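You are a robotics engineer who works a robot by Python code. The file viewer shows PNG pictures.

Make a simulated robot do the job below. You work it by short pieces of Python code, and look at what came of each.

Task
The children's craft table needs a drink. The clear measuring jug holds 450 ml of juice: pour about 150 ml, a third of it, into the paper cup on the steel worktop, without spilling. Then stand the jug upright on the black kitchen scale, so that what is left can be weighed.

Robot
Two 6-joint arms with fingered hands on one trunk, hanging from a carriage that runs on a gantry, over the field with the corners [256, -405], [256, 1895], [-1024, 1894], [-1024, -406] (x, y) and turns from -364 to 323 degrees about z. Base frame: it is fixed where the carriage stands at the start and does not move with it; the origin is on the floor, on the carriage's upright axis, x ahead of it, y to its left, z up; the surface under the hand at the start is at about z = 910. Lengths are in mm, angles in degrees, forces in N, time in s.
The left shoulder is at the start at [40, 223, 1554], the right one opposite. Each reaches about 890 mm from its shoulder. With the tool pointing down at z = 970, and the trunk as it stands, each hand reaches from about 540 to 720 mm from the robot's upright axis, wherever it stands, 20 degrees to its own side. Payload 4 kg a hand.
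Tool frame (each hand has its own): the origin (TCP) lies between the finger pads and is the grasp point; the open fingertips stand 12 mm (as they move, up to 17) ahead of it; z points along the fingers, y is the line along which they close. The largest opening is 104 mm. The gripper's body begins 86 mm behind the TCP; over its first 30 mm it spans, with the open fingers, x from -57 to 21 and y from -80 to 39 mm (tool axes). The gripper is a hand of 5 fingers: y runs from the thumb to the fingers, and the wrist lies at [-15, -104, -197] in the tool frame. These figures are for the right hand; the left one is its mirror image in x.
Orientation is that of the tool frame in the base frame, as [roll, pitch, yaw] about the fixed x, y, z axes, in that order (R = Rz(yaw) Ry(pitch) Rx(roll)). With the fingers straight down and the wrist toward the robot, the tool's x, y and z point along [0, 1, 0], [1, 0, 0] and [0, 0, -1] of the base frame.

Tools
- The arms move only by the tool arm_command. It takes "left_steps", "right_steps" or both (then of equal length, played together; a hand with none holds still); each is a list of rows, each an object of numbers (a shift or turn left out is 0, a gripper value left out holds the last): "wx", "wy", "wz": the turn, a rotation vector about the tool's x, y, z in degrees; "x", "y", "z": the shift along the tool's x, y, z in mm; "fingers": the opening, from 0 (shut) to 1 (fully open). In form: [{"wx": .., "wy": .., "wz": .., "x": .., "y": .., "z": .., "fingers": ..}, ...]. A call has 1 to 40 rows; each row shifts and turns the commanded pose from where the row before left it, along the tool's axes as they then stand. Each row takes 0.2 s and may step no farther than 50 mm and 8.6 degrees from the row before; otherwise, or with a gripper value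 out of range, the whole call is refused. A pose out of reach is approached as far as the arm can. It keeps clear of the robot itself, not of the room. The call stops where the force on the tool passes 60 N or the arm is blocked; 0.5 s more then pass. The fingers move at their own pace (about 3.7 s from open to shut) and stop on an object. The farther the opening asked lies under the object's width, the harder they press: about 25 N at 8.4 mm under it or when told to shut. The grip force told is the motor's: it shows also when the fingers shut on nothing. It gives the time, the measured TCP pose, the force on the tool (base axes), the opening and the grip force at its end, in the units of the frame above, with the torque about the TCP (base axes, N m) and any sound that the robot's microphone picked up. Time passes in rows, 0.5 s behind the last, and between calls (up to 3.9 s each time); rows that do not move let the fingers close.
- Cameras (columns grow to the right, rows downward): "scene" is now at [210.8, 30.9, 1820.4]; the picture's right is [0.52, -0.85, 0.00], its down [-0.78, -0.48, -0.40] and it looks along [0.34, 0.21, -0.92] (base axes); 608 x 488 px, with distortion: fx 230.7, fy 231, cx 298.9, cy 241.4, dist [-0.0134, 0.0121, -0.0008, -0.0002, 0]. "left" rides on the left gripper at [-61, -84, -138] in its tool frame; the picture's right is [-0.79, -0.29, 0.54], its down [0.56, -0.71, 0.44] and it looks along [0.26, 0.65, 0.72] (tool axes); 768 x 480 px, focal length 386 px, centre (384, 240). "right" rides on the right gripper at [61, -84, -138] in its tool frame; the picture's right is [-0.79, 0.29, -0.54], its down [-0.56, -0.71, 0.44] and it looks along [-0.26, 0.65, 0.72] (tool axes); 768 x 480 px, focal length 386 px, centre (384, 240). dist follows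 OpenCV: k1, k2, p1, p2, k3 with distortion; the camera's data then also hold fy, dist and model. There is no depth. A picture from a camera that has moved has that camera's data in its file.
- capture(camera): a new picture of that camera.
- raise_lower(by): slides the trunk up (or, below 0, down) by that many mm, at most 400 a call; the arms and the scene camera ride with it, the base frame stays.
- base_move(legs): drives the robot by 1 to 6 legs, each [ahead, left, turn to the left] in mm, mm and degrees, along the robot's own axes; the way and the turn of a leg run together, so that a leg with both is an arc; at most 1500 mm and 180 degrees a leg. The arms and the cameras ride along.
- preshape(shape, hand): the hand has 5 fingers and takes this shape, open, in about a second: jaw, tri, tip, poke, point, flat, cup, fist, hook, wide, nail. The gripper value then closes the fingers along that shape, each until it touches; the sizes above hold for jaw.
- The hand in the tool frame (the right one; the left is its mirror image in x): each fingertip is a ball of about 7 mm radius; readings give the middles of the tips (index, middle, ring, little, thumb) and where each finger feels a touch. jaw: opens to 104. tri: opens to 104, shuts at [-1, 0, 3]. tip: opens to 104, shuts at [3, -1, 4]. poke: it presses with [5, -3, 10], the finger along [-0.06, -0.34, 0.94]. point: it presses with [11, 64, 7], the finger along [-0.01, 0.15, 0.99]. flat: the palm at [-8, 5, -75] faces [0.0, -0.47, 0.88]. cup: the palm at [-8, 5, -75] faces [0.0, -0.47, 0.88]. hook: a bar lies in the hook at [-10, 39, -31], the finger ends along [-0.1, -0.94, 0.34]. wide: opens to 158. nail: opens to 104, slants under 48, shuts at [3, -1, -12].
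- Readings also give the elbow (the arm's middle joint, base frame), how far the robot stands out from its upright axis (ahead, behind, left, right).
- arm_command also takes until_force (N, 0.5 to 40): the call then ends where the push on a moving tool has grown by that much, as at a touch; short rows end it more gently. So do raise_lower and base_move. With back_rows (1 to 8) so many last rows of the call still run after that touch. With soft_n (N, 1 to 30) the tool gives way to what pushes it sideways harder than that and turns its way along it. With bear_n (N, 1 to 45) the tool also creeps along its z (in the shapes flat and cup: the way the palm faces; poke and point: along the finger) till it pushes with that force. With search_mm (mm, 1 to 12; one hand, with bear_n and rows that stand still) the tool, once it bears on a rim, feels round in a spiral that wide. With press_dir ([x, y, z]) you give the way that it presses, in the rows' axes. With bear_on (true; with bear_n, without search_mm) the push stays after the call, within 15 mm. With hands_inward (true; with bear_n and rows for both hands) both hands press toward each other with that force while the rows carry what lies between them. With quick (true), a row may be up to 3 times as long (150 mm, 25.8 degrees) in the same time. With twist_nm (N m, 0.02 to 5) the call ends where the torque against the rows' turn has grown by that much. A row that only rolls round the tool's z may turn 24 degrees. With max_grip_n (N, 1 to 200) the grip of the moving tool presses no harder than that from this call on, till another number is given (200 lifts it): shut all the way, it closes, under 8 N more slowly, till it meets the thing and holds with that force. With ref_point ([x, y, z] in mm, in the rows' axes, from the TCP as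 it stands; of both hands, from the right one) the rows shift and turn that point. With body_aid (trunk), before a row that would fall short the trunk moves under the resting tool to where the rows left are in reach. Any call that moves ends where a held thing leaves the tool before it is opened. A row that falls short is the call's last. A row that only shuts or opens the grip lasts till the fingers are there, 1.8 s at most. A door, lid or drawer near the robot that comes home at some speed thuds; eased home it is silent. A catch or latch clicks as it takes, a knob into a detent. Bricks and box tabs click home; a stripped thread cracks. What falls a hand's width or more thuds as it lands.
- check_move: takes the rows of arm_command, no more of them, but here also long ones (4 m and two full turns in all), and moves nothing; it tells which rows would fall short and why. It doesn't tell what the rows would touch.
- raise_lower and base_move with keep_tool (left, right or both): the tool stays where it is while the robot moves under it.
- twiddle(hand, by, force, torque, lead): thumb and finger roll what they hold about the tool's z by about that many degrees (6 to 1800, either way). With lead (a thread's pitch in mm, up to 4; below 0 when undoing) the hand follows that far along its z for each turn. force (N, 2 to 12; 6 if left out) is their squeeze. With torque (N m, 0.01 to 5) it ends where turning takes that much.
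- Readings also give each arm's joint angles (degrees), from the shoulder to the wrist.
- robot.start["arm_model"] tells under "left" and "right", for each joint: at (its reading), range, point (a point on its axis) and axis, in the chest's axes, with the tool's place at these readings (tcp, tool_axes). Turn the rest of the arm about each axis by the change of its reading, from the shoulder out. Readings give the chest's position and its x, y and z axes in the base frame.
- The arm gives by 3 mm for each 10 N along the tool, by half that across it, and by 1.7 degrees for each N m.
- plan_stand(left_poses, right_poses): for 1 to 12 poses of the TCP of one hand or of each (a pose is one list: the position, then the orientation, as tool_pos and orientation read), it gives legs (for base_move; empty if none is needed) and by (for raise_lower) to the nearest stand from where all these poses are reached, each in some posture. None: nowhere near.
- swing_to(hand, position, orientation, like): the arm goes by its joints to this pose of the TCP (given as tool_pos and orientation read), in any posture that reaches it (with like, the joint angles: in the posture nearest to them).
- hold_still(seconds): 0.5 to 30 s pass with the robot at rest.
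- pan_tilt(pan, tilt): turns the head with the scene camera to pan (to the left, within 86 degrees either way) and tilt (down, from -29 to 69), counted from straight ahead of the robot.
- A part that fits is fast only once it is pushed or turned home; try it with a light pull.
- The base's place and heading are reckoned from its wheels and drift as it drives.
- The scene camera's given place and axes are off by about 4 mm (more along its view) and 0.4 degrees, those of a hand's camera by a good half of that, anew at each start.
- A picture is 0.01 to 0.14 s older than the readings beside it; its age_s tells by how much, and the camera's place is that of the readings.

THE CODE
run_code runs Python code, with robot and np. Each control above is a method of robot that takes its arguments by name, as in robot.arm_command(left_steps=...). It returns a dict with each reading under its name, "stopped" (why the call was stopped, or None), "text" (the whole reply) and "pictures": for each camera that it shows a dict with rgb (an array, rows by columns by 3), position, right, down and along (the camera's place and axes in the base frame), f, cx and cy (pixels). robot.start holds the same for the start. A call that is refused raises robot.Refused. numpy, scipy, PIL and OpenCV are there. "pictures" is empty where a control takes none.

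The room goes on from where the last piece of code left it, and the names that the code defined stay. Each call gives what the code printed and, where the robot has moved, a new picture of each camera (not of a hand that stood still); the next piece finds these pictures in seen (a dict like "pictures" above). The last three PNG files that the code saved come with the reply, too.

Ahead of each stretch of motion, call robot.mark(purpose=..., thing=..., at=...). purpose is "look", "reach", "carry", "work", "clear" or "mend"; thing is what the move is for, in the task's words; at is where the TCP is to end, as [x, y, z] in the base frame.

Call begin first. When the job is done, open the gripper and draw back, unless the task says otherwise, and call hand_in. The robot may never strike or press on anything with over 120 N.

Request:
begin()

```text
The code runs in /workdir/runs/start0.
clock: 0.0
left_tool_pos: [547.1, 295.8, 1310.7]
left_orientation: [-180.0, 0.0, 90.0]
left_ft_force: [0.3, 0.1, -0.4]
left_moment: [-0.02, 0.01, -0.03]
left_grip_width: 103.6
left_grip_force: 0.1
left_shape: jaw
left_fingertips: [[-10.4, 58.3, 2.5], [10.1, 59.4, 4.3], [30.6, 59.4, 0.0], [55.2, 55.1, -18.1], [-0.3, -59.5, 1.8]]
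left_joint angles: [29.9, 6.2, 0.0, 114.7, 6.5, -107.5, 2.7]
left_elbow: [239.0, 260.6, 1272.2]
right_tool_pos: [595.1, -182.6, 980.5]
right_orientation: [180.0, 0.0, 90.0]
right_ft_force: [0.9, -0.4, 1.1]
right_moment: [-0.01, -0.01, 0.03]
right_grip_width: 103.7
right_grip_force: 0.1
right_shape: jaw
right_fingertips: [[10.3, 58.3, 3.1], [-10.7, 58.6, 4.7], [-31.2, 59.0, 0.6], [-55.0, 55.1, -18.0], [0.5, -58.9, 1.6]]
right_joint angles: [20.0, -9.7, 0.0, 61.8, -13.1, -45.4, 6.4]
right_elbow: [186.5, -163.4, 1247.9]
trunk travel left (down, up): [-727.0, 73.0]
robot x, y, heading: [-0.6, -0.8, 0.1]
stands out: [671.0, 94.0, 359.0, 287.0]
chest position: [-0.0, -0.5, 1554.1]
chest axes: [[1.0, 0.0, 0.0], [0.0, 1.0, 0.0], [0.0, 0.0, 1.0]]
head pan, tilt: [31.3, 66.3]
at 0 s; pictures: scene, right, left
```

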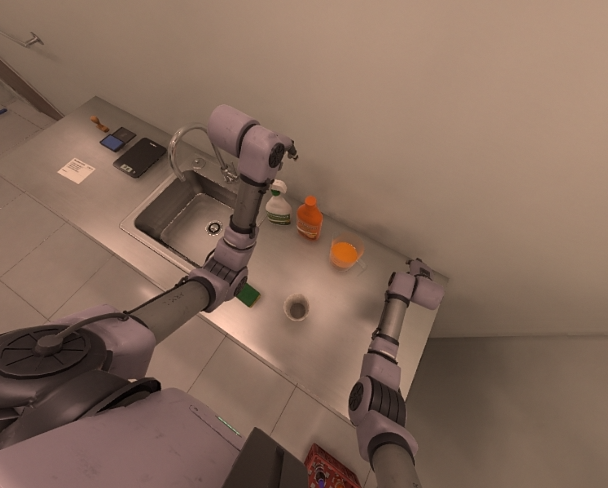

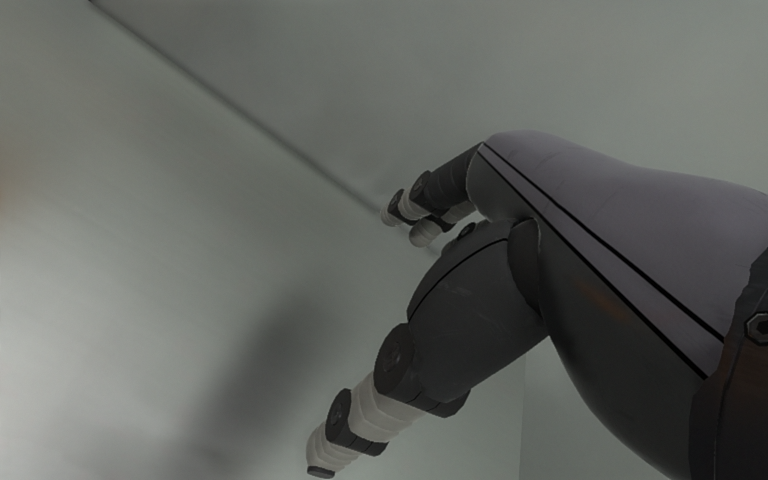

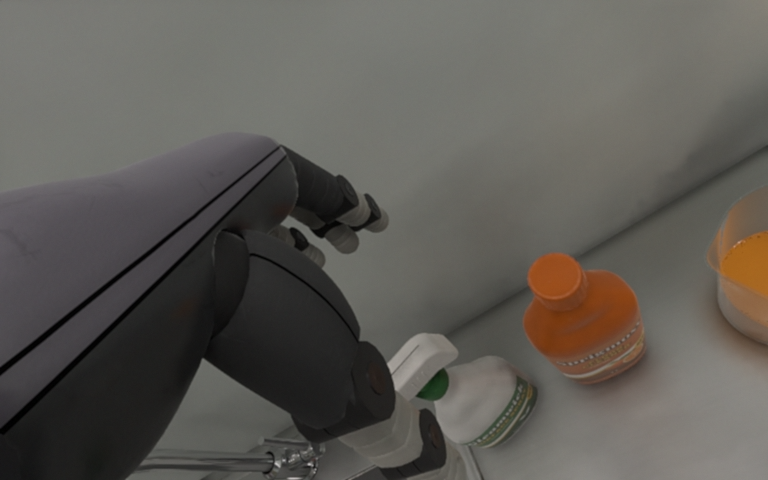

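```python
from PIL import Image
import cv2, json
S=robot.start
print(S.keys())
for k,v in S['pictures'].items():
    print(k,{a:b for a,b in v.items() if a!='rgb'})
print(S['arm_model'])
def crop(p,box,s,name):
    im=Image.fromarray(p['rgb']).crop(box); im=im.resize((im.width*s,im.height*s),Image.BICUBIC); im.save(name)
P0=S['pictures']
crop(P0['scene'],(260,180,400,340),7,'a.png')
crop(P0['scene'],(40,90,200,210),7,'b.png')
crop(P0['left'],(608,140,768,380),4,'c.png')
```

```text
dict_keys(['stopped', 'text', 'clock', 'left_tool_pos', 'left_orientation', 'left_ft_force', 'left_moment', 'left_grip_width', 'left_grip_force', 'left_shape', 'left_fingertips', 'left_joint angles', 'left_elbow', 'right_tool_pos', 'right_orientation', 'right_ft_force', 'right_moment', 'right_grip_width', 'right_grip_force', 'right_shape', 'right_fingertips', 'right_joint angles', 'right_elbow', 'trunk travel left (down, up)', 'robot x, y, heading', 'stands out', 'chest position', 'chest axes', 'head pan, tilt', 'pictures', 'arm_model'])
scene {'position': array([ 210.8,   30.9, 1820.4]), 'right': array([ 0.5193, -0.8546,  0.    ]), 'down': array([-0.7827, -0.4756, -0.4014]), 'along': array([ 0.3431,  0.2085, -0.9159]), 'f': 230.7, 'cx': 298.9, 'cy': 241.4, 'fy': 231.0, 'dist': array([-0.0134,  0.0121, -0.0008, -0.0002,  0.    ]), 'model': 'radial', 'age_s': 0.017}
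right {'position': array([ 513.8, -121.7, 1119.8]), 'right': array([ 0.2899, -0.7891,  0.5416]), 'down': array([-0.706 , -0.5584, -0.4357]), 'along': array([ 0.6461, -0.256 , -0.7189]), 'f': 385.8, 'cx': 384.0, 'cy': 240.0, 'age_s': 0.033}
left {'position': array([ 463.7,  234.4, 1448.2]), 'right': array([-0.2886, -0.789 , -0.5422]), 'down': array([-0.7062,  0.5579, -0.4359]), 'along': array([ 0.6465,  0.2572, -0.7182]), 'f': 385.8, 'cx': 384.0, 'cy': 240.0, 'age_s': 0.04}
{'left': {'at': [29.92, 6.24, 0.0, 114.7, 6.49, -107.48, 2.75], 'range': [[-66.0, 170.0], [-23.0, 147.0], [0.0, 0.0], [2.0, 144.0], [-164.0, 164.0], [-115.0, 115.0], [-172.0, 172.0]], 'point': [[40.0, 152.4, 0.0], [40.0, 223.0, 0.0], [91.2, 234.2, -88.9], [236.9, 260.4, -281.4], [318.8, 258.9, -218.4], [443.1, 311.8, -45.8], [476.2, 311.8, -89.7]], 'axis': [[0.0, -1.0, 0.0], [0.8667, 0.0, 0.4988], [0.0, 0.0, 0.0], [0.0542, -0.9941, -0.0941], [-0.5802, 0.0454, -0.8132], [-0.0381, -0.9989, -0.0286], [-0.6017, 0.0001, 0.7987]], 'slides': [False, False, False, False, False, False, False], 'tcp': [547.5, 296.8, -243.0], 'tool_axes': [[-0.0002, 1.0, -0.0003], [1.0, 0.0002, -0.0001], [-0.0001, -0.0003, -1.0]]}, 'right': {'at': [20.03, -9.71, 0.0, 61.8, -13.1, -45.36, 6.43], 'range': [[-66.0, 170.0], [-23.0, 147.0], [0.0, 0.0], [2.0, 144.0], [-164.0, 164.0], [-115.0, 115.0], [-172.0, 172.0]], 'point': [[40.0, -152.3, 0.0], [40.0, -223.0, 0.0], [74.8, -205.6, -95.6], [184.6, -164.9, -308.3], [277.8, -152.5, -351.3], [490.8, -198.0, -375.6], [523.9, -198.0, -419.5]], 'axis': [[0.0, -1.0, 0.0], [-0.9395, 0.0, -0.3425], [0.0, 0.0, 0.0], [0.0578, -0.9857, -0.1585], [0.9875, 0.0797, -0.1357], [0.0895, -0.9937, 0.0673], [0.6018, 0.0001, -0.7986]], 'slides': [False, False, False, False, False, False, False], 'tcp': [595.2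, -182.9, -572.9], 'tool_axes': [[-0.0001, 1.0, 0.0001], [1.0, 0.0001, 0.0], [0.0, 0.0001, -1.0]]}}
at 0 s; pictures: a.png, b.png, c.png
```

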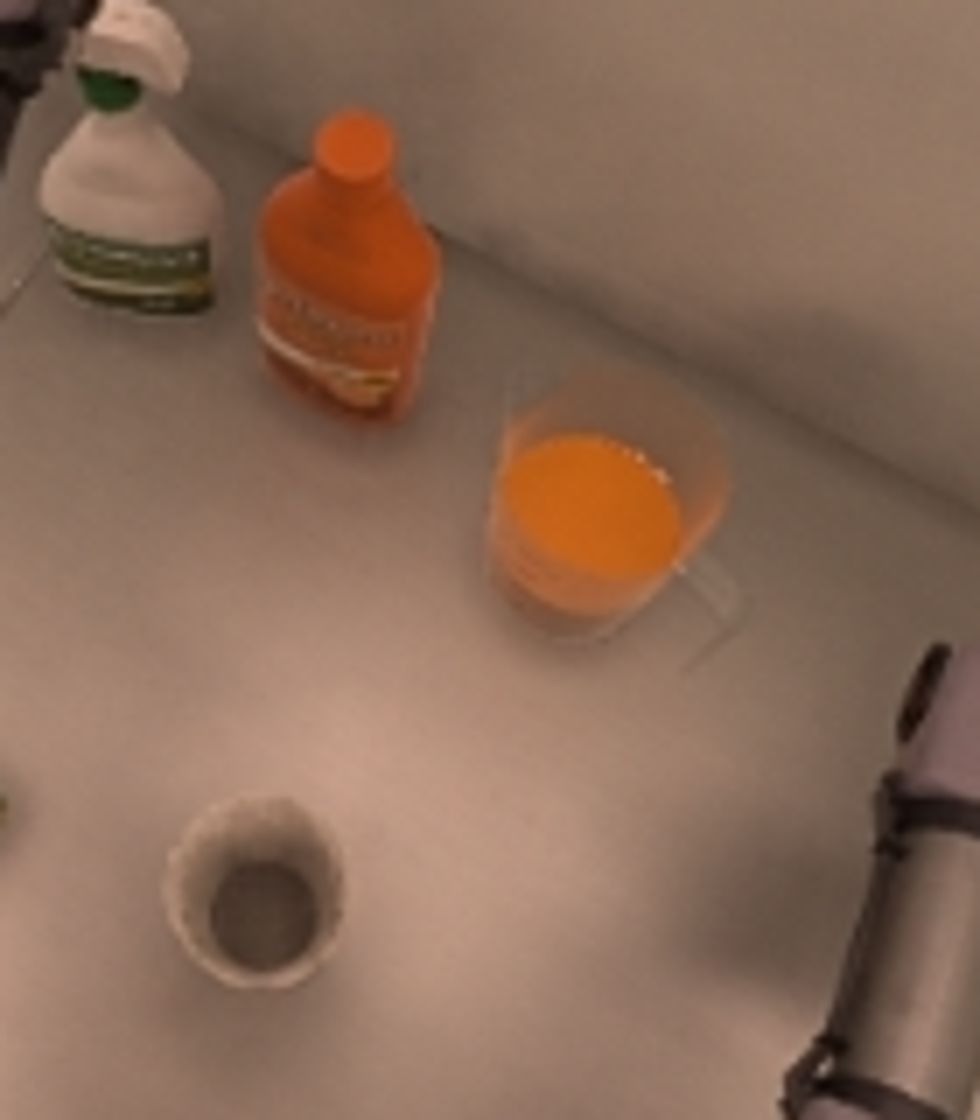

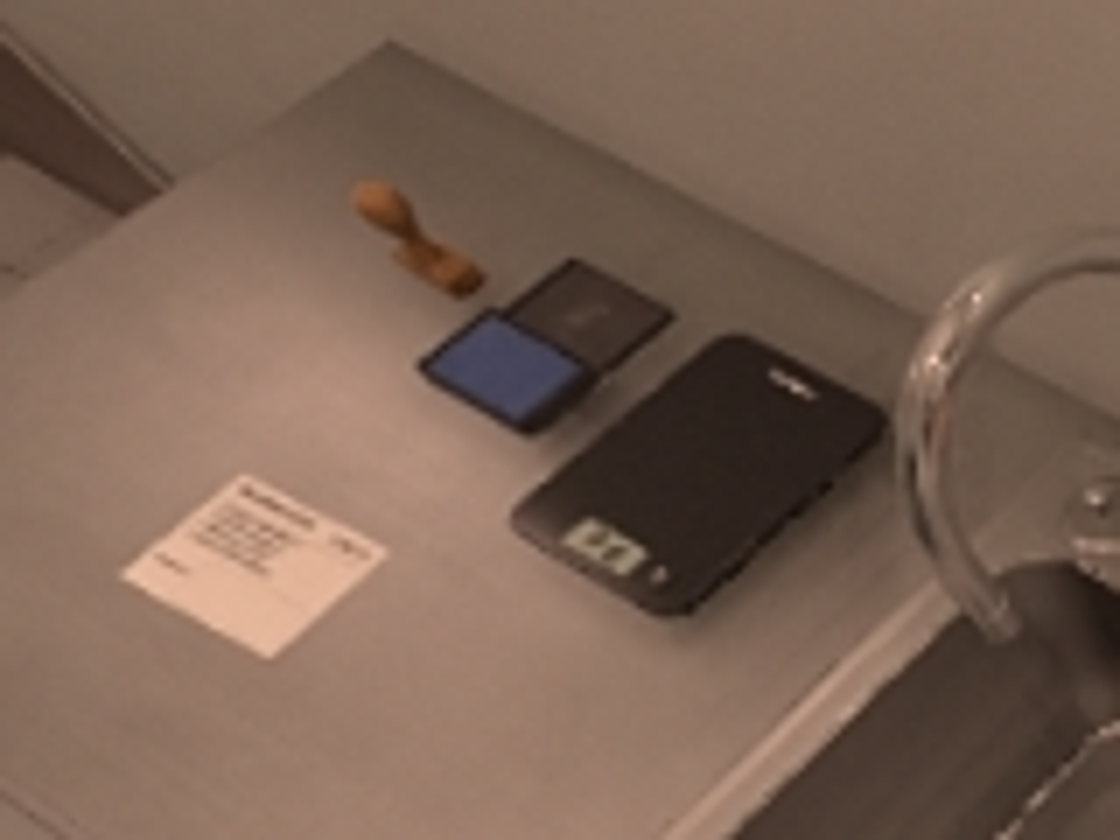

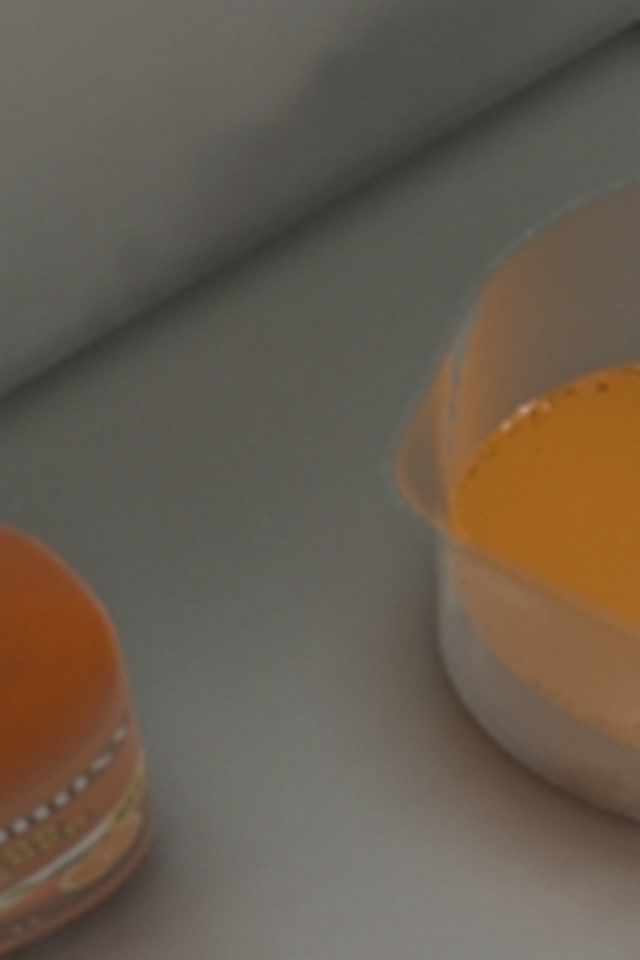

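```python
from scipy.spatial.transform import Rotation as Rot
def ray(p,u,v):
    if 'dist' in p:
        K=np.array([[p['f'],0,p['cx']],[0,p.get('fy',p['f']),p['cy']],[0,0,1]])
        x,y=cv2.undistortPoints(np.array([[[u,v]]],float),K,np.array(p['dist']))[0,0]
    else: x,y=(u-p['cx'])/p['f'],(v-p['cy'])/p['f']
    d=p['along']+x*p['right']+y*p['down']; return d/np.linalg.norm(d)
def onz(p,u,v,z):
    d=ray(p,u,v); return p['position']+d*(z-p['position'][2])/d[2]
def proj(p,X):
    X=np.atleast_2d(X)-p['position']
    x=X@p['right']/(X@p['along']); y=X@p['down']/(X@p['along'])
    if 'dist' in p:
        k1,k2,p1,p2,k3=p['dist']; r2=x*x+y*y; k=1+k1*r2+k2*r2**2+k3*r2**3
        x,y=x*k+2*p1*x*y+p2*(r2+2*x*x), y*k+p1*(r2+2*y*y)+2*p2*x*y
    return np.stack([p['cx']+p['f']*x,p['cy']+p.get('fy',p['f'])*y],1)
def tri(obs):
    A=np.zeros((3,3));b=np.zeros(3)
    for p,u,v in obs:
        d=ray(p,u,v);M=np.eye(3)-np.outer(d,d);A+=M;b+=M@p['position']
    X=np.linalg.solve(A,b)
    return X,[np.round(proj(p,X)[0]-[u,v],1) for p,u,v in obs]
def avg(cam,n=6):
    ps=[robot.capture(camera=cam) for i in range(n)]
    p=dict(ps[-1]['pictures'][cam]); p['rgb']=np.mean([q['pictures'][cam]['rgb'].astype(float) for q in ps],0).round().astype(np.uint8)
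    return p
r=robot.capture(camera='scene'); print(r['text'])
sc0=avg('scene'); l0=avg('left'); 
r=robot.capture(camera='scene'); print(r['text'])
def crop(p,box,s,name,curves=None,stretch=True):
    a=p['rgb'][box[1]:box[3],box[0]:box[2]].astype(float)
    if stretch:
        lo,hi=np.percentile(a,0.3),np.percentile(a,99.9); a=np.clip((a-lo)/(hi-lo),0,1)*255
    a=cv2.resize(a,None,fx=s,fy=s,interpolation=cv2.INTER_CUBIC).clip(0,255).astype(np.uint8)
    a=np.ascontiguousarray(a)
    for c in (curves or []):
        uv=(proj(p,c)-np.array(box[:2])+0.5)*s-0.5
        for q in uv: cv2.circle(a,(int(round(q[0])),int(round(q[1]))),1,(0,255,255),-1)
    Image.fromarray(a).save(name)
def uc(box,s,x,y): return (box[0]+(x+0.5)/s-0.5, box[1]+(y+0.5)/s-0.5)
crop(sc0,(320,222,380,282),16,'a.png')
crop(sc0,(274,284,320,330),16,'b.png')
B=(260,180)
for n,(x,y),z in [('cupbot',(263,915),912),('jugbase near',(570,645),910),('wall',(440,232),910),('wall',(975,520),910),('bottle',(365,425),910)]:
    print(n,onz(sc0,*uc(B,7,x,y),z))
B=(40,90)
for n,(x,y),z in [('sc',(505,520),930),('sc',(680,622),930),('sc',(900,415),930),('sc',(730,327),930),('corner',(390,42),910),('ink',(530,435),910),('ink',(675,318),910)]:
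    print(n,onz(sc0,*uc(B,7,x,y),z))
print('spout',tri([(sc0,*uc((260,180),7,513,372)),(l0,*uc((608,140),4,395,470))]))
print('cap',tri([(sc0,*uc((260,180),7,355,147)),(l0,555,275)]))
for uv in [(448,280),(296,384),(120,224),(414,380),(0,174)]: print(uv,onz(sc0,*uv,910))
```

```text
taken
taken
cupbot [303.16199517  94.84935174 912.        ]
jugbase near [525.76835523  21.40822096 910.        ]
wall [729.33021747 220.51883709 910.        ]
wall [ 721.73027211 -152.09920059  910.        ]
bottle [585.05501069 193.58398697 910.        ]
sc [ 420.23302253 1242.71783754  930.        ]
sc [ 421.31227171 1069.80820511  930.        ]
sc [ 637.99092052 1074.91886412  930.        ]
sc [ 635.88358677 1246.778239    930.        ]
corner [ 729.76690978 1759.9031121   910.        ]
ink [ 489.95103007 1318.34059951  910.        ]
ink [ 630.05204584 1317.23740951  910.        ]
spout (array([ 582.7775812 ,  114.73590108, 1072.08805573]), [array([-0.2,  0.2]), array([-0.4, -1.2])])
cap (array([ 590.00601611,  221.52257052, 1180.65898398]), [array([-1. ,  0.9]), array([-1.6, -6.1])])
(448, 280) [ 718.62358657 -363.61765747  910.        ]
(296, 384) [ 94.39622351 -28.34180994 910.        ]
(120, 224) [208.66215957 965.15227335 910.        ]
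(414, 380) [ 313.95529571 -367.680711    910.        ]
(0, 174) [ 101.36434484 1664.23958477  910.        ]
at 0 s; pictures: a.png, b.png
```

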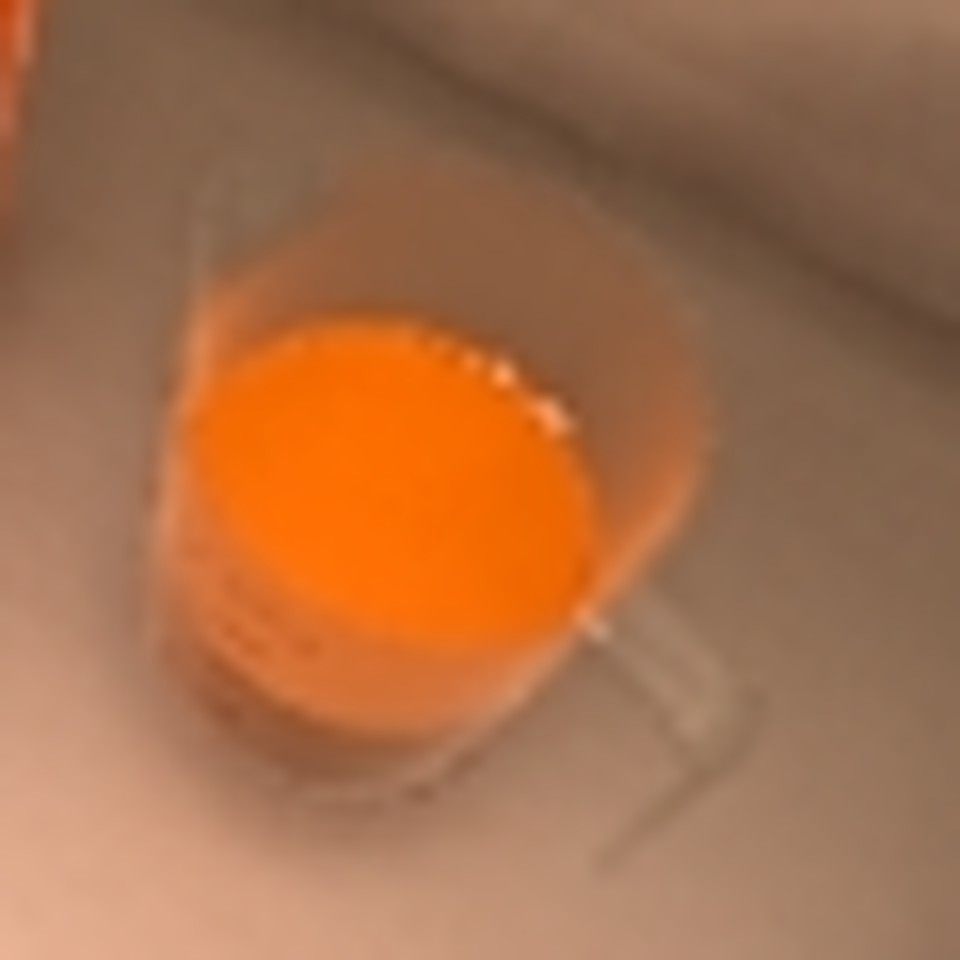

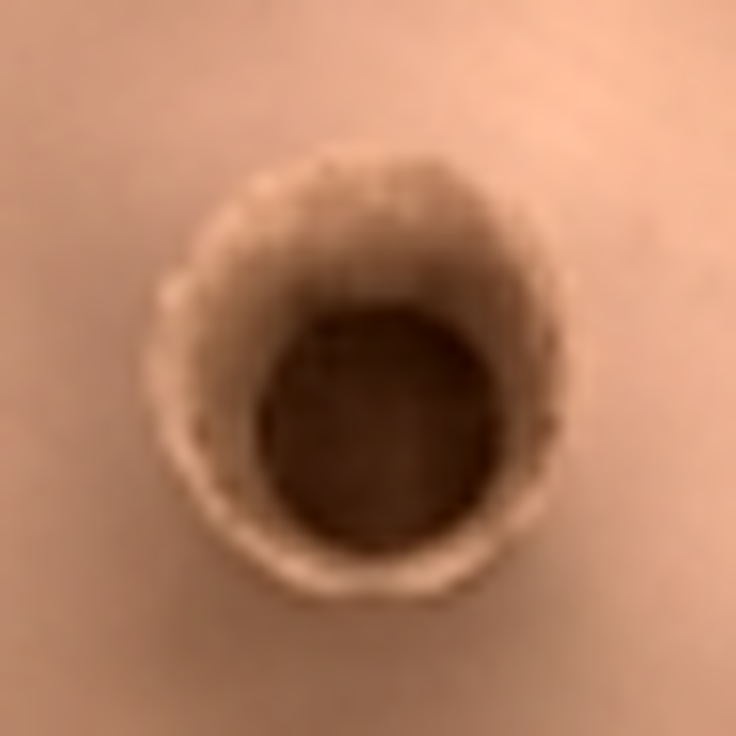

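```python
from scipy.optimize import least_squares
def circ(c,r,z,n=90):
    t=np.linspace(0,2*np.pi,n,endpoint=False); return np.stack([c[0]+r*np.cos(t),c[1]+r*np.sin(t),z+0*t],1)
def fitcirc(obs,x0):
    def f(x):
        C=circ(x[:2],x[2],x[3],1500);o=[]
        for p,pts in obs:
            uv=proj(p,C)
            for q in pts: o.append(np.min(np.linalg.norm(uv-np.array(q),axis=1)))
        return np.array(o)
    def g(x):
        o=[]
        for p,pts in obs:
            for q in pts:
                X=onz(p,*q,x[3]); o.append((np.linalg.norm(X[:2]-x[:2])-x[2])*p['f']/np.linalg.norm(X-p['position']))
        return np.array(o)
    s=least_squares(g,x0); return s.x.round(1),f(s.x).round(1)
bs=(320,222);bl=(608,140)
js=[uc(bs,16,*q) for q in [(188,430),(230,362),(290,327),(370,316),(450,342),(520,390),(575,460),(597,535)]]
jl=[uc(bl,4,*q) for q in [(452,510),(462,475),(490,440),(530,405),(580,378),(635,364)]]
print('juice',fitcirc([(sc0,js),(l0,jl)],[575,45,50,980]))
rs=[uc(bs,16,*q) for q in [(430,142),(540,172),(630,240),(695,330),(712,430),(680,515)]]
rl=[uc(bl,4,*q) for q in [(480,280),(530,232),(580,200),(635,178),(500,565),(570,605),(635,640)]]
print('rim',fitcirc([(sc0,rs),(l0,rl)],[575,45,55,1070]))
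b1=[uc(bs,16,*q) for q in [(160,660),(210,740),(280,795),(350,808),(420,795)]]
b2=[uc(bl,4,*q) for q in [(440,650),(460,700),(510,755),(570,792),(635,820)]]
print('base',fitcirc([(sc0,b1),(l0,b2)],[575,45,50,910]))
crop(l0,(690,170,768,360),6,'c.png')
```

```text
juice (array([549.6,  50. ,  56.8, 992.6]), array([2.2, 0.1, 1.1, 1.9, 1.8, 1.8, 1.8, 1.4, 0.7, 1.1, 0.2, 0.8, 1.4,
       3.1]))
rim (array([ 546.9,   51.2,   63.7, 1077.9]), array([2. , 2.4, 2.3, 2.3, 1.5, 0.3, 0.9, 0.7, 1.8, 3.7, 4.2, 0.7, 2.8]))
base (array([564.8,  48.9,  43.9, 887.7]), array([1.3, 1.8, 0.9, 0.1, 1. , 0. , 0.5, 0.4, 0.2, 2. ]))
at 0 s; pictures: c.png
```

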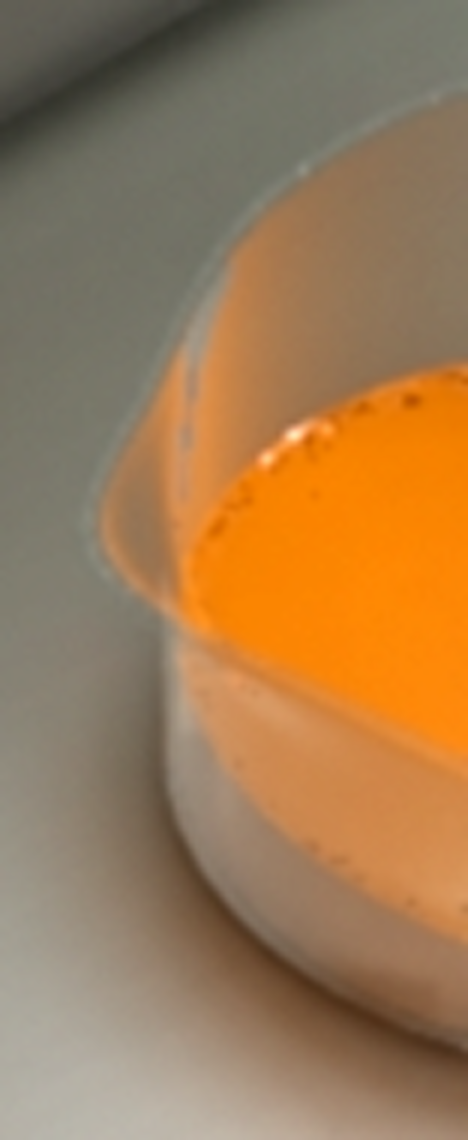

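```python
js=[uc(bs,16,*q) for q in [(188,430),(230,362),(290,327),(370,316),(450,342),(520,390),(575,460),(597,535),(185,580),(240,670),(310,720),(390,738),(470,720)]]
rs=[uc(bs,16,*q) for q in [(430,142),(540,172),(630,240),(695,330),(712,430),(680,515),(590,600),(520,640),(450,652),(370,630),(290,585),(220,510)]]
for z in [960,980,1000]:
    print(z,np.round([onz(sc0,*q,z)[:2] for q in js]).tolist(),np.round([onz(l0,*q,z)[:2] for q in jl]).tolist())
import matplotlib
```

```text
960 [[574.0, 100.0], [596.0, 99.0], [613.0, 91.0], [626.0, 75.0], [630.0, 54.0], [628.0, 33.0], [618.0, 13.0], [602.0, -1.0], [539.0, 81.0], [525.0, 59.0], [523.0, 38.0], [529.0, 20.0], [543.0, 5.0]] [[602.0, 78.0], [608.0, 70.0], [612.0, 59.0], [615.0, 46.0], [615.0, 34.0], [612.0, 23.0]]
980 [[566.0, 98.0], [587.0, 98.0], [603.0, 89.0], [616.0, 74.0], [621.0, 53.0], [618.0, 33.0], [608.0, 13.0], [593.0, 0.0], [531.0, 80.0], [518.0, 58.0], [516.0, 38.0], [521.0, 20.0], [535.0, 6.0]] [[596.0, 84.0], [602.0, 77.0], [606.0, 66.0], [609.0, 54.0], [609.0, 42.0], [606.0, 32.0]]
1000 [[558.0, 96.0], [578.0, 96.0], [594.0, 88.0], [607.0, 73.0], [611.0, 53.0], [608.0, 33.0], [599.0, 14.0], [584.0, 1.0], [524.0, 79.0], [511.0, 58.0], [508.0, 38.0], [514.0, 20.0], [528.0, 6.0]] [[590.0, 91.0], [596.0, 83.0], [600.0, 73.0], [603.0, 62.0], [603.0, 50.0], [600.0, 41.0]]
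Traceback (most recent call last):
  File "code4", line 6, in <module>
    import matplotlib
ModuleNotFoundError: No module named 'matplotlib'
at 0 s; pictures: none, as the robot has not moved
```

```python
def ortho(p,xr,yr,z,s=3,stretch=True):
    # up = +x, left = +y
    xs=np.arange(xr[1],xr[0],-1/s); ys=np.arange(yr[1],yr[0],-1/s)
    X,Y=np.meshgrid(xs,ys,indexing='ij')
    uv=proj(p,np.stack([X.ravel(),Y.ravel(),np.full(X.size,z)],1)).astype(np.float32)
    a=cv2.remap(p['rgb'],uv[:,0].reshape(X.shape),uv[:,1].reshape(X.shape),cv2.INTER_CUBIC).astype(float)
    if stretch:
        m=a.sum(2)>0; lo,hi=np.percentile(a[m],0.5),np.percentile(a[m],99.8); a=np.clip((a-lo)/(hi-lo),0,1)*255
    a=np.ascontiguousarray(a.astype(np.uint8))
    for x in range(int(np.ceil(xr[0]/20)*20),int(xr[1]),20):
        for y in range(int(np.ceil(yr[0]/20)*20),int(yr[1]),20):
            cv2.circle(a,(int((yr[1]-y)*s),int((xr[1]-x)*s)),1,(0,255,255),-1)
        cv2.putText(a,str(x),(0,int((xr[1]-x)*s)+4),0,0.35,(0,255,255))
    for y in range(int(np.ceil(yr[0]/20)*20),int(yr[1]),20): cv2.putText(a,str(y),(int((yr[1]-y)*s)-8,10),0,0.35,(0,255,255))
    return a
rows=[]
for z in [1070,985]:
    rows.append(np.hstack([ortho(sc0,(460,640),(-80,140),z),ortho(l0,(460,640),(-80,140),z)]))
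Image.fromarray(np.vstack(rows)).save('a.png')
```

```text
at 0 s; pictures: a.png
```

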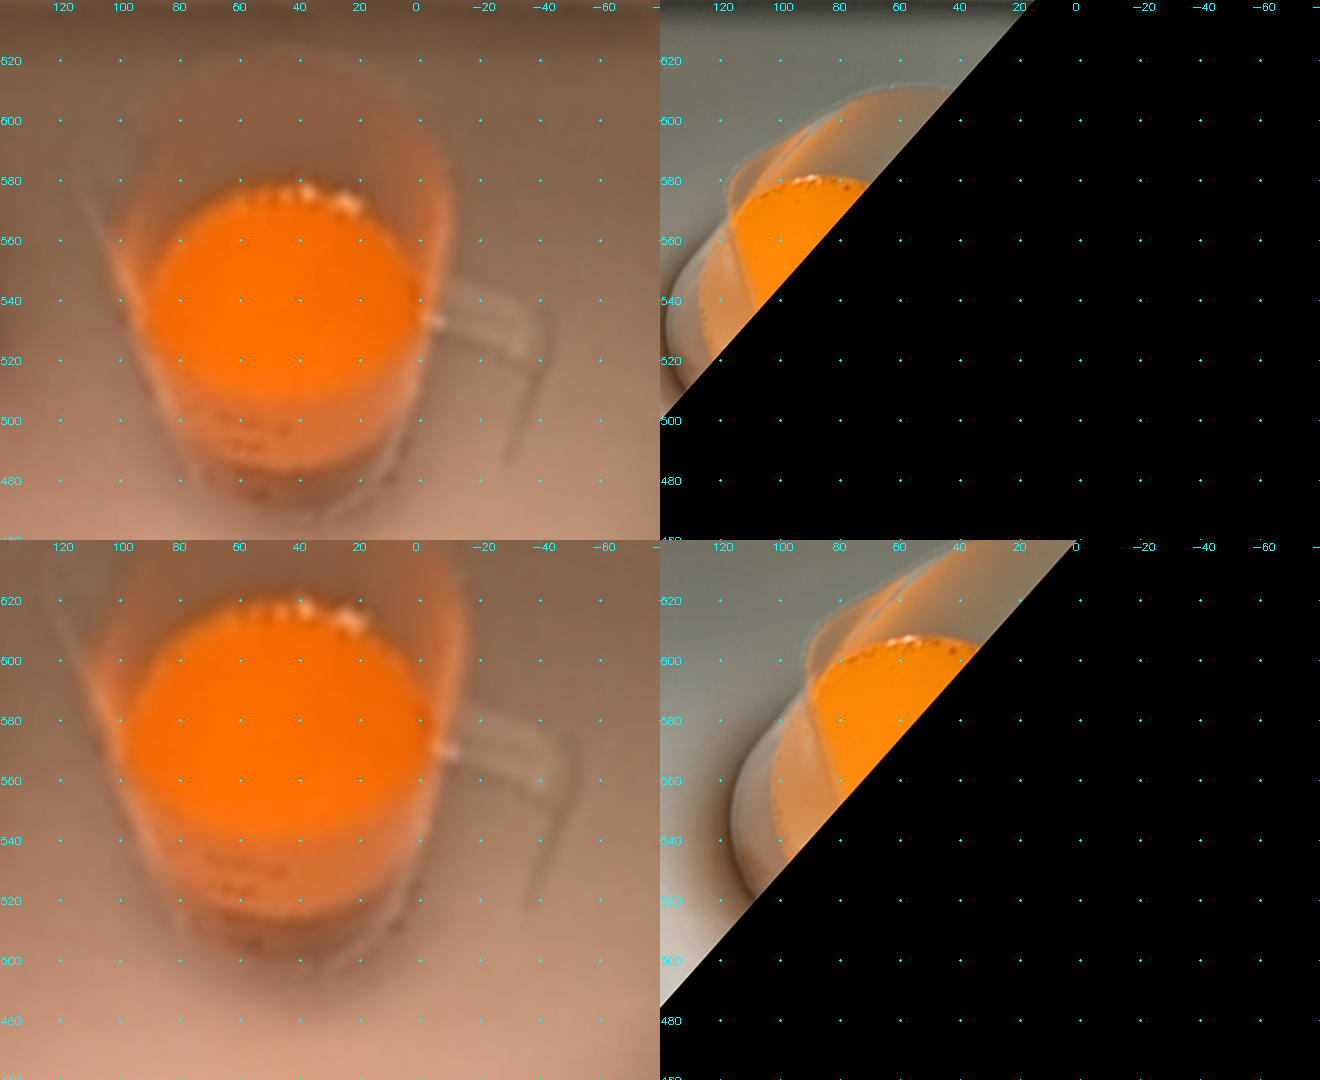

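```python
AM=S['arm_model']
def fk(side,q,chest=np.array([0,0,1554.])):
    m=AM[side]; T=np.eye(4); pts=[];axs=[]
    for i in range(7):
        p=np.array(m['point'][i]);a=np.array(m['axis'][i])
        pts.append(T[:3,:3]@p+T[:3,3]+chest);axs.append(T[:3,:3]@a)
        if np.linalg.norm(a)<.5: continue
        R=Rot.from_rotvec(a/np.linalg.norm(a)*np.radians(q[i]-m['at'][i])).as_matrix()
        M=np.eye(4);M[:3,:3]=R;M[:3,3]=p-R@p;T=T@M
    return T[:3,:3]@np.array(m['tcp'])+T[:3,3]+chest, T[:3,:3]@np.array(m['tool_axes']).T, np.array(pts),np.array(axs)
for s in ['left','right']:
    p,R,pts,ax=fk(s,S[s+'_joint angles']); print(p,pts.round()); print(((pts-p)@R).round(),(ax@R).round(2))
def seg(a,b,n=30): return np.linspace(a,b,n)
cur=[]
for s in ['left','right']:
    p,R,pts,ax=fk(s,S[s+'_joint angles'])
    cur+=[seg(pts[5]-50*ax[5],pts[5]+50*ax[5],11),seg(pts[5],pts[6],6),seg(pts[4],pts[5],10),p[None]]
crop(sc0,(190,90,320,290),5,'a.png',cur)
crop(sc0,(340,245,460,420),5,'b.png',cur)
Image.fromarray(np.vstack([np.hstack([ortho(sc0,(500,740),(80,320),z,2),ortho(l0,(500,740),(80,320),z,2)]) for z in [1090,910]])).save('c.png')
```

```text
[ 547.36689405  296.47574015 1310.72822624] [[  40.  152. 1554.]
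 [  40.  223. 1554.]
 [  91.  234. 1465.]
 [ 237.  260. 1273.]
 [ 319.  259. 1335.]
 [ 443.  312. 1508.]
 [ 476.  312. 1464.]]
[[-145. -507. -243.]
 [ -74. -507. -243.]
 [ -63. -456. -154.]
 [ -37. -310.   38.]
 [ -38. -229.  -25.]
 [  15. -104. -197.]
 [  15.  -71. -153.]] [[-1.    0.    0.  ]
 [ 0.    0.87 -0.5 ]
 [ 0.    0.    0.  ]
 [-0.99  0.05  0.09]
 [ 0.04 -0.58  0.81]
 [-1.   -0.04  0.03]
 [-0.   -0.6  -0.8 ]]
[ 594.75980315 -183.06289387  980.72482243] [[  40. -152. 1554.]
 [  40. -223. 1554.]
 [  75. -206. 1458.]
 [ 184. -165. 1246.]
 [ 278. -153. 1203.]
 [ 491. -198. 1178.]
 [ 524. -198. 1134.]]
[[  31. -555. -573.]
 [ -40. -555. -573.]
 [ -23. -521. -477.]
 [  18. -411. -264.]
 [  31. -317. -221.]
 [ -15. -104. -197.]
 [ -15.  -71. -153.]] [[-1.   -0.    0.  ]
 [ 0.   -0.94  0.34]
 [ 0.    0.    0.  ]
 [-0.99  0.06  0.16]
 [ 0.08  0.99  0.13]
 [-0.99  0.09 -0.07]
 [-0.    0.6   0.8 ]]
at 0 s; pictures: a.png, b.png, c.png
```

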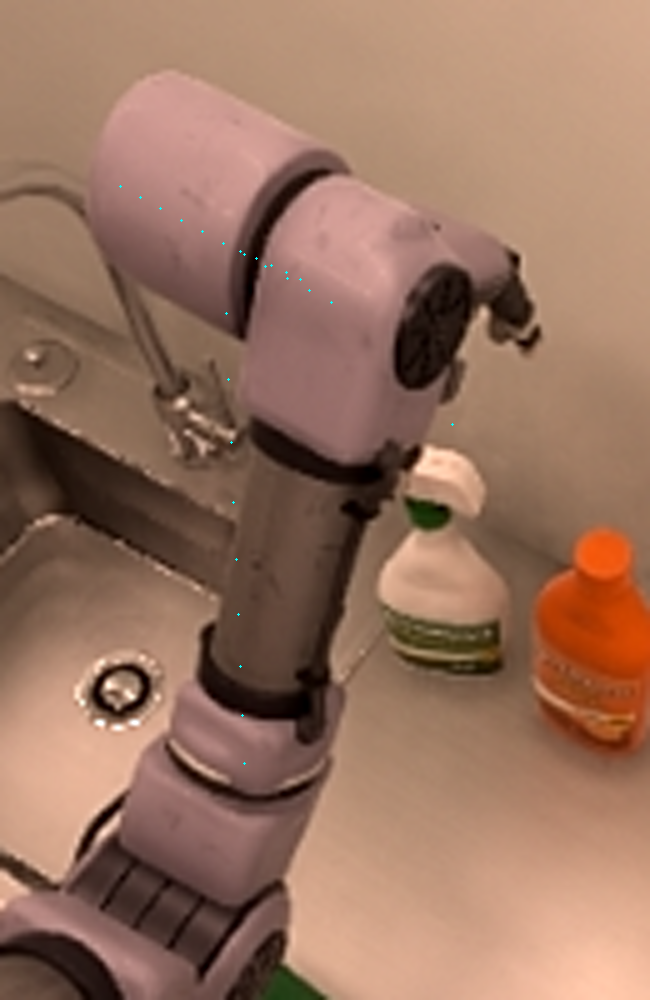

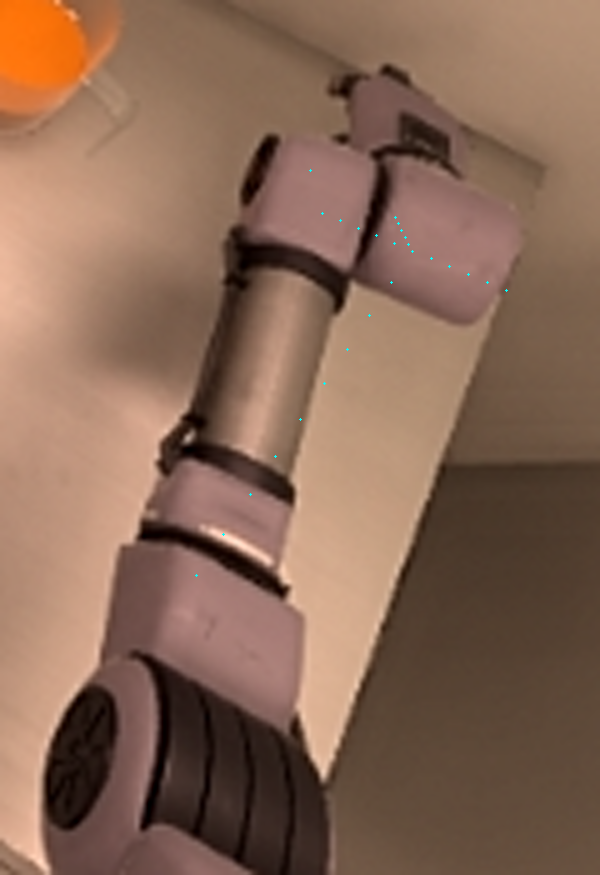

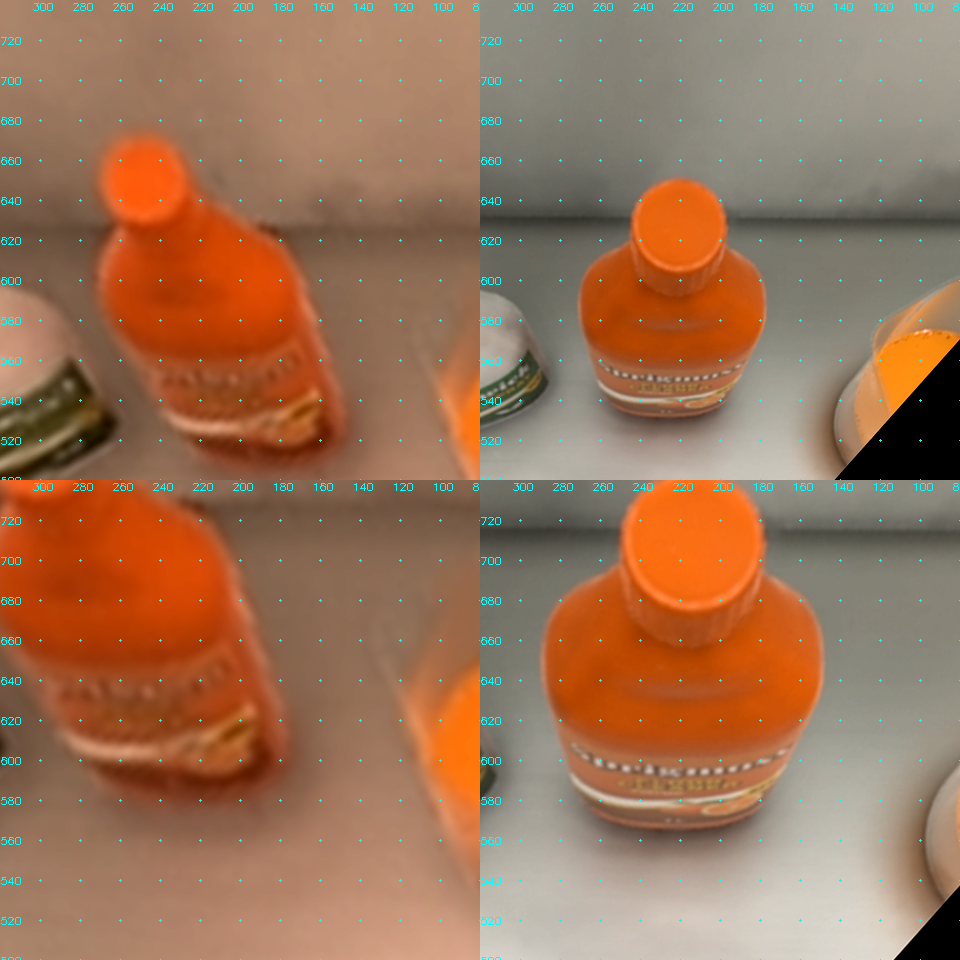

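```python
IDX=[0,1,3,4,5,6]
def ik(side,p,R,q0,chest):
    rg=np.array(AM[side]['range'])[IDX]
    def f(x):
        q=np.zeros(7);q[IDX]=x;pp,RR,_,_=fk(side,q,chest)
        return np.r_[pp-p,200*Rot.from_matrix(RR@R.T).as_rotvec()]
    s=least_squares(f,np.clip(np.array(q0)[IDX],rg[:,0]+.01,rg[:,1]-.01),bounds=(rg[:,0],rg[:,1]),max_nfev=60)
    q=np.zeros(7);q[IDX]=s.x;return q,np.linalg.norm(s.fun)
def hd(a): return np.array([np.cos(np.radians(a)),np.sin(np.radians(a)),0])
UP=np.array([0,0,1.])
def Rl(phi,pit):
    z=hd(phi)*np.cos(np.radians(pit))-UP*np.sin(np.radians(pit)); y=hd(phi+90); return np.stack([np.cross(y,z),y,z],1)
def Rax(a,deg): return Rot.from_rotvec(np.array(a,float)*np.radians(deg)).as_matrix()
def armcaps(side,q,chest):
    p,R,pts,ax=fk(side,q,chest)
    a=ax[4]; w=pts[4]+a*((pts[5]-pts[4])@a)
    u=(pts[5]-w)/np.linalg.norm(pts[5]-w)
    return [(w-10*u,pts[5]+20*u,37),(pts[4],w,30),(pts[5],pts[5]+(pts[6]-pts[5])*2,32),(pts[3],pts[4],55)],u
def clr(caps,P):
    o=[]
    for a,b,r in caps:
        d=b-a;t=np.clip((P-a)@d/(d@d),0,1);o.append(np.min(np.linalg.norm(P-a-t[:,None]*d,axis=1))-r)
    return np.round(o)
cupP=np.vstack([circ((300,95),47-(1020-z)*.14,z,36) for z in range(1020,910,-15)])
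for base in [(0,0,0),(0,150,0),(-80,150,0),(-80,250,0),(0,250,0)]:
  ch=np.array([base[0],base[1],1554.+base[2]])
  for phi,pit in [(-45,20),(-55,15),(-55,20),(-62,15)]:
    R=Rl(phi,pit);p=np.array([560,50,1005])+3*hd(phi)
    q,e=ik('left',p,R,[10,-10,0,60,0,30,-80],ch)
    c,u=armcaps('left',q,ch)
    print(base,phi,pit,q.round(),round(e,1),clr(c,cupP),u.round(2))
```

```text
(0, 0, 0) -45 20 [  2. -17.   0.  72.  53.  -1.   7.] 0.0 [-16.  68.   7. 120.] [-0.22  0.35 -0.91]
(0, 0, 0) -55 15 [  4.  -7.   0.  69.  99. -15. -29.] 0.0 [ -9.  67.  10. 113.] [-0.29 -0.27 -0.92]
(0, 0, 0) -55 20 [  3. -12.   0.  73.  66. -13.  -4.] 0.0 [  3.  75.  21. 115.] [-0.22  0.22 -0.95]
(0, 0, 0) -62 15 [  6.  -5.   0.  67.  94. -22. -23.] 0.0 [ 18.  78.  33. 113.] [-0.28 -0.14 -0.95]
(0, 150, 0) -45 20 [  7. -23.   0.  62. 113.   1. -59.] 20.8 [  9.  88.  30. 146.] [-0.35 -0.68 -0.64]
(0, 150, 0) -55 15 [ 15. -16.   0.  39. 156. -22. -94.] 0.0 [ -9.  65.  10. 139.] [-0.31 -0.95 -0.08]
(0, 150, 0) -55 20 [ 11. -18.   0.  51. 141. -11. -84.] 0.0 [  1.  76.  21. 141.] [-0.35 -0.89 -0.3 ]
(0, 150, 0) -62 15 [ 14. -16.   0.  48. 122. -18. -63.] 0.0 [ 10.  92.  33. 143.] [-0.44 -0.68 -0.58]
(-80, 150, 0) -45 20 [ 24. -23.   0.  43.  86.   8. -27.] 28.9 [ 18. 107.  42. 169.] [-0.4  -0.19 -0.9 ]
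(-80, 150, 0) -55 15 [ 33. -14.   0.  15. 164. -24. -99.] 25.5 [ 18.  79.  31. 178.] [-0.31 -0.95 -0.01]
(-80, 150, 0) -55 20 [ 26. -19.   0.  41.  98.  -2. -40.] 21.1 [ 20. 110.  45. 170.] [-0.43 -0.35 -0.83]
(-80, 150, 0) -62 15 [ 33. -13.   0.  21. 140. -20. -77.] 23.5 [ 22. 108.  46. 183.] [-0.47 -0.8  -0.37]
(-80, 250, 0) -45 20 [ 29. -23.   0.  34. 126.   2. -66.] 72.2 [ 62. 144.  80. 218.] [-0.49 -0.72 -0.49]
(-80, 250, 0) -55 15 [ 30. -23.   0.  32. 119.  -3. -60.] 61.8 [ 55. 141.  75. 218.] [-0.52 -0.63 -0.57]
(-80, 250, 0) -55 20 [ 32. -23.   0.  30. 122.  -1. -65.] 55.1 [ 59. 144.  78. 219.] [-0.53 -0.65 -0.54]
(-80, 250, 0) -62 15 [ 32. -23.   0.  30. 112.  -6. -54.] 55.4 [ 56. 144.  77. 220.] [-0.54 -0.52 -0.66]
(0, 250, 0) -45 20 [  17.  -23.    0.   35.  164.  -16. -108.] 51.8 [ 34.  93.  47. 183.] [-0.28 -0.95  0.15]
(0, 250, 0) -55 15 [  23.  -22.    0.   24.  164.  -24. -107.] 28.4 [ 25.  91.  41. 185.] [-0.33 -0.93  0.14]
(0, 250, 0) -55 20 [  21.  -23.    0.   28.  164.  -18. -110.] 24.9 [ 33.  93.  47. 184.] [-0.32 -0.94  0.15]
(0, 250, 0) -62 15 [  28.  -21.    0.   16.  161.  -27. -105.] 19.5 [ 29. 102.  47. 193.] [-0.4  -0.91  0.09]
at 0 s; pictures: none, as the robot has not moved
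```

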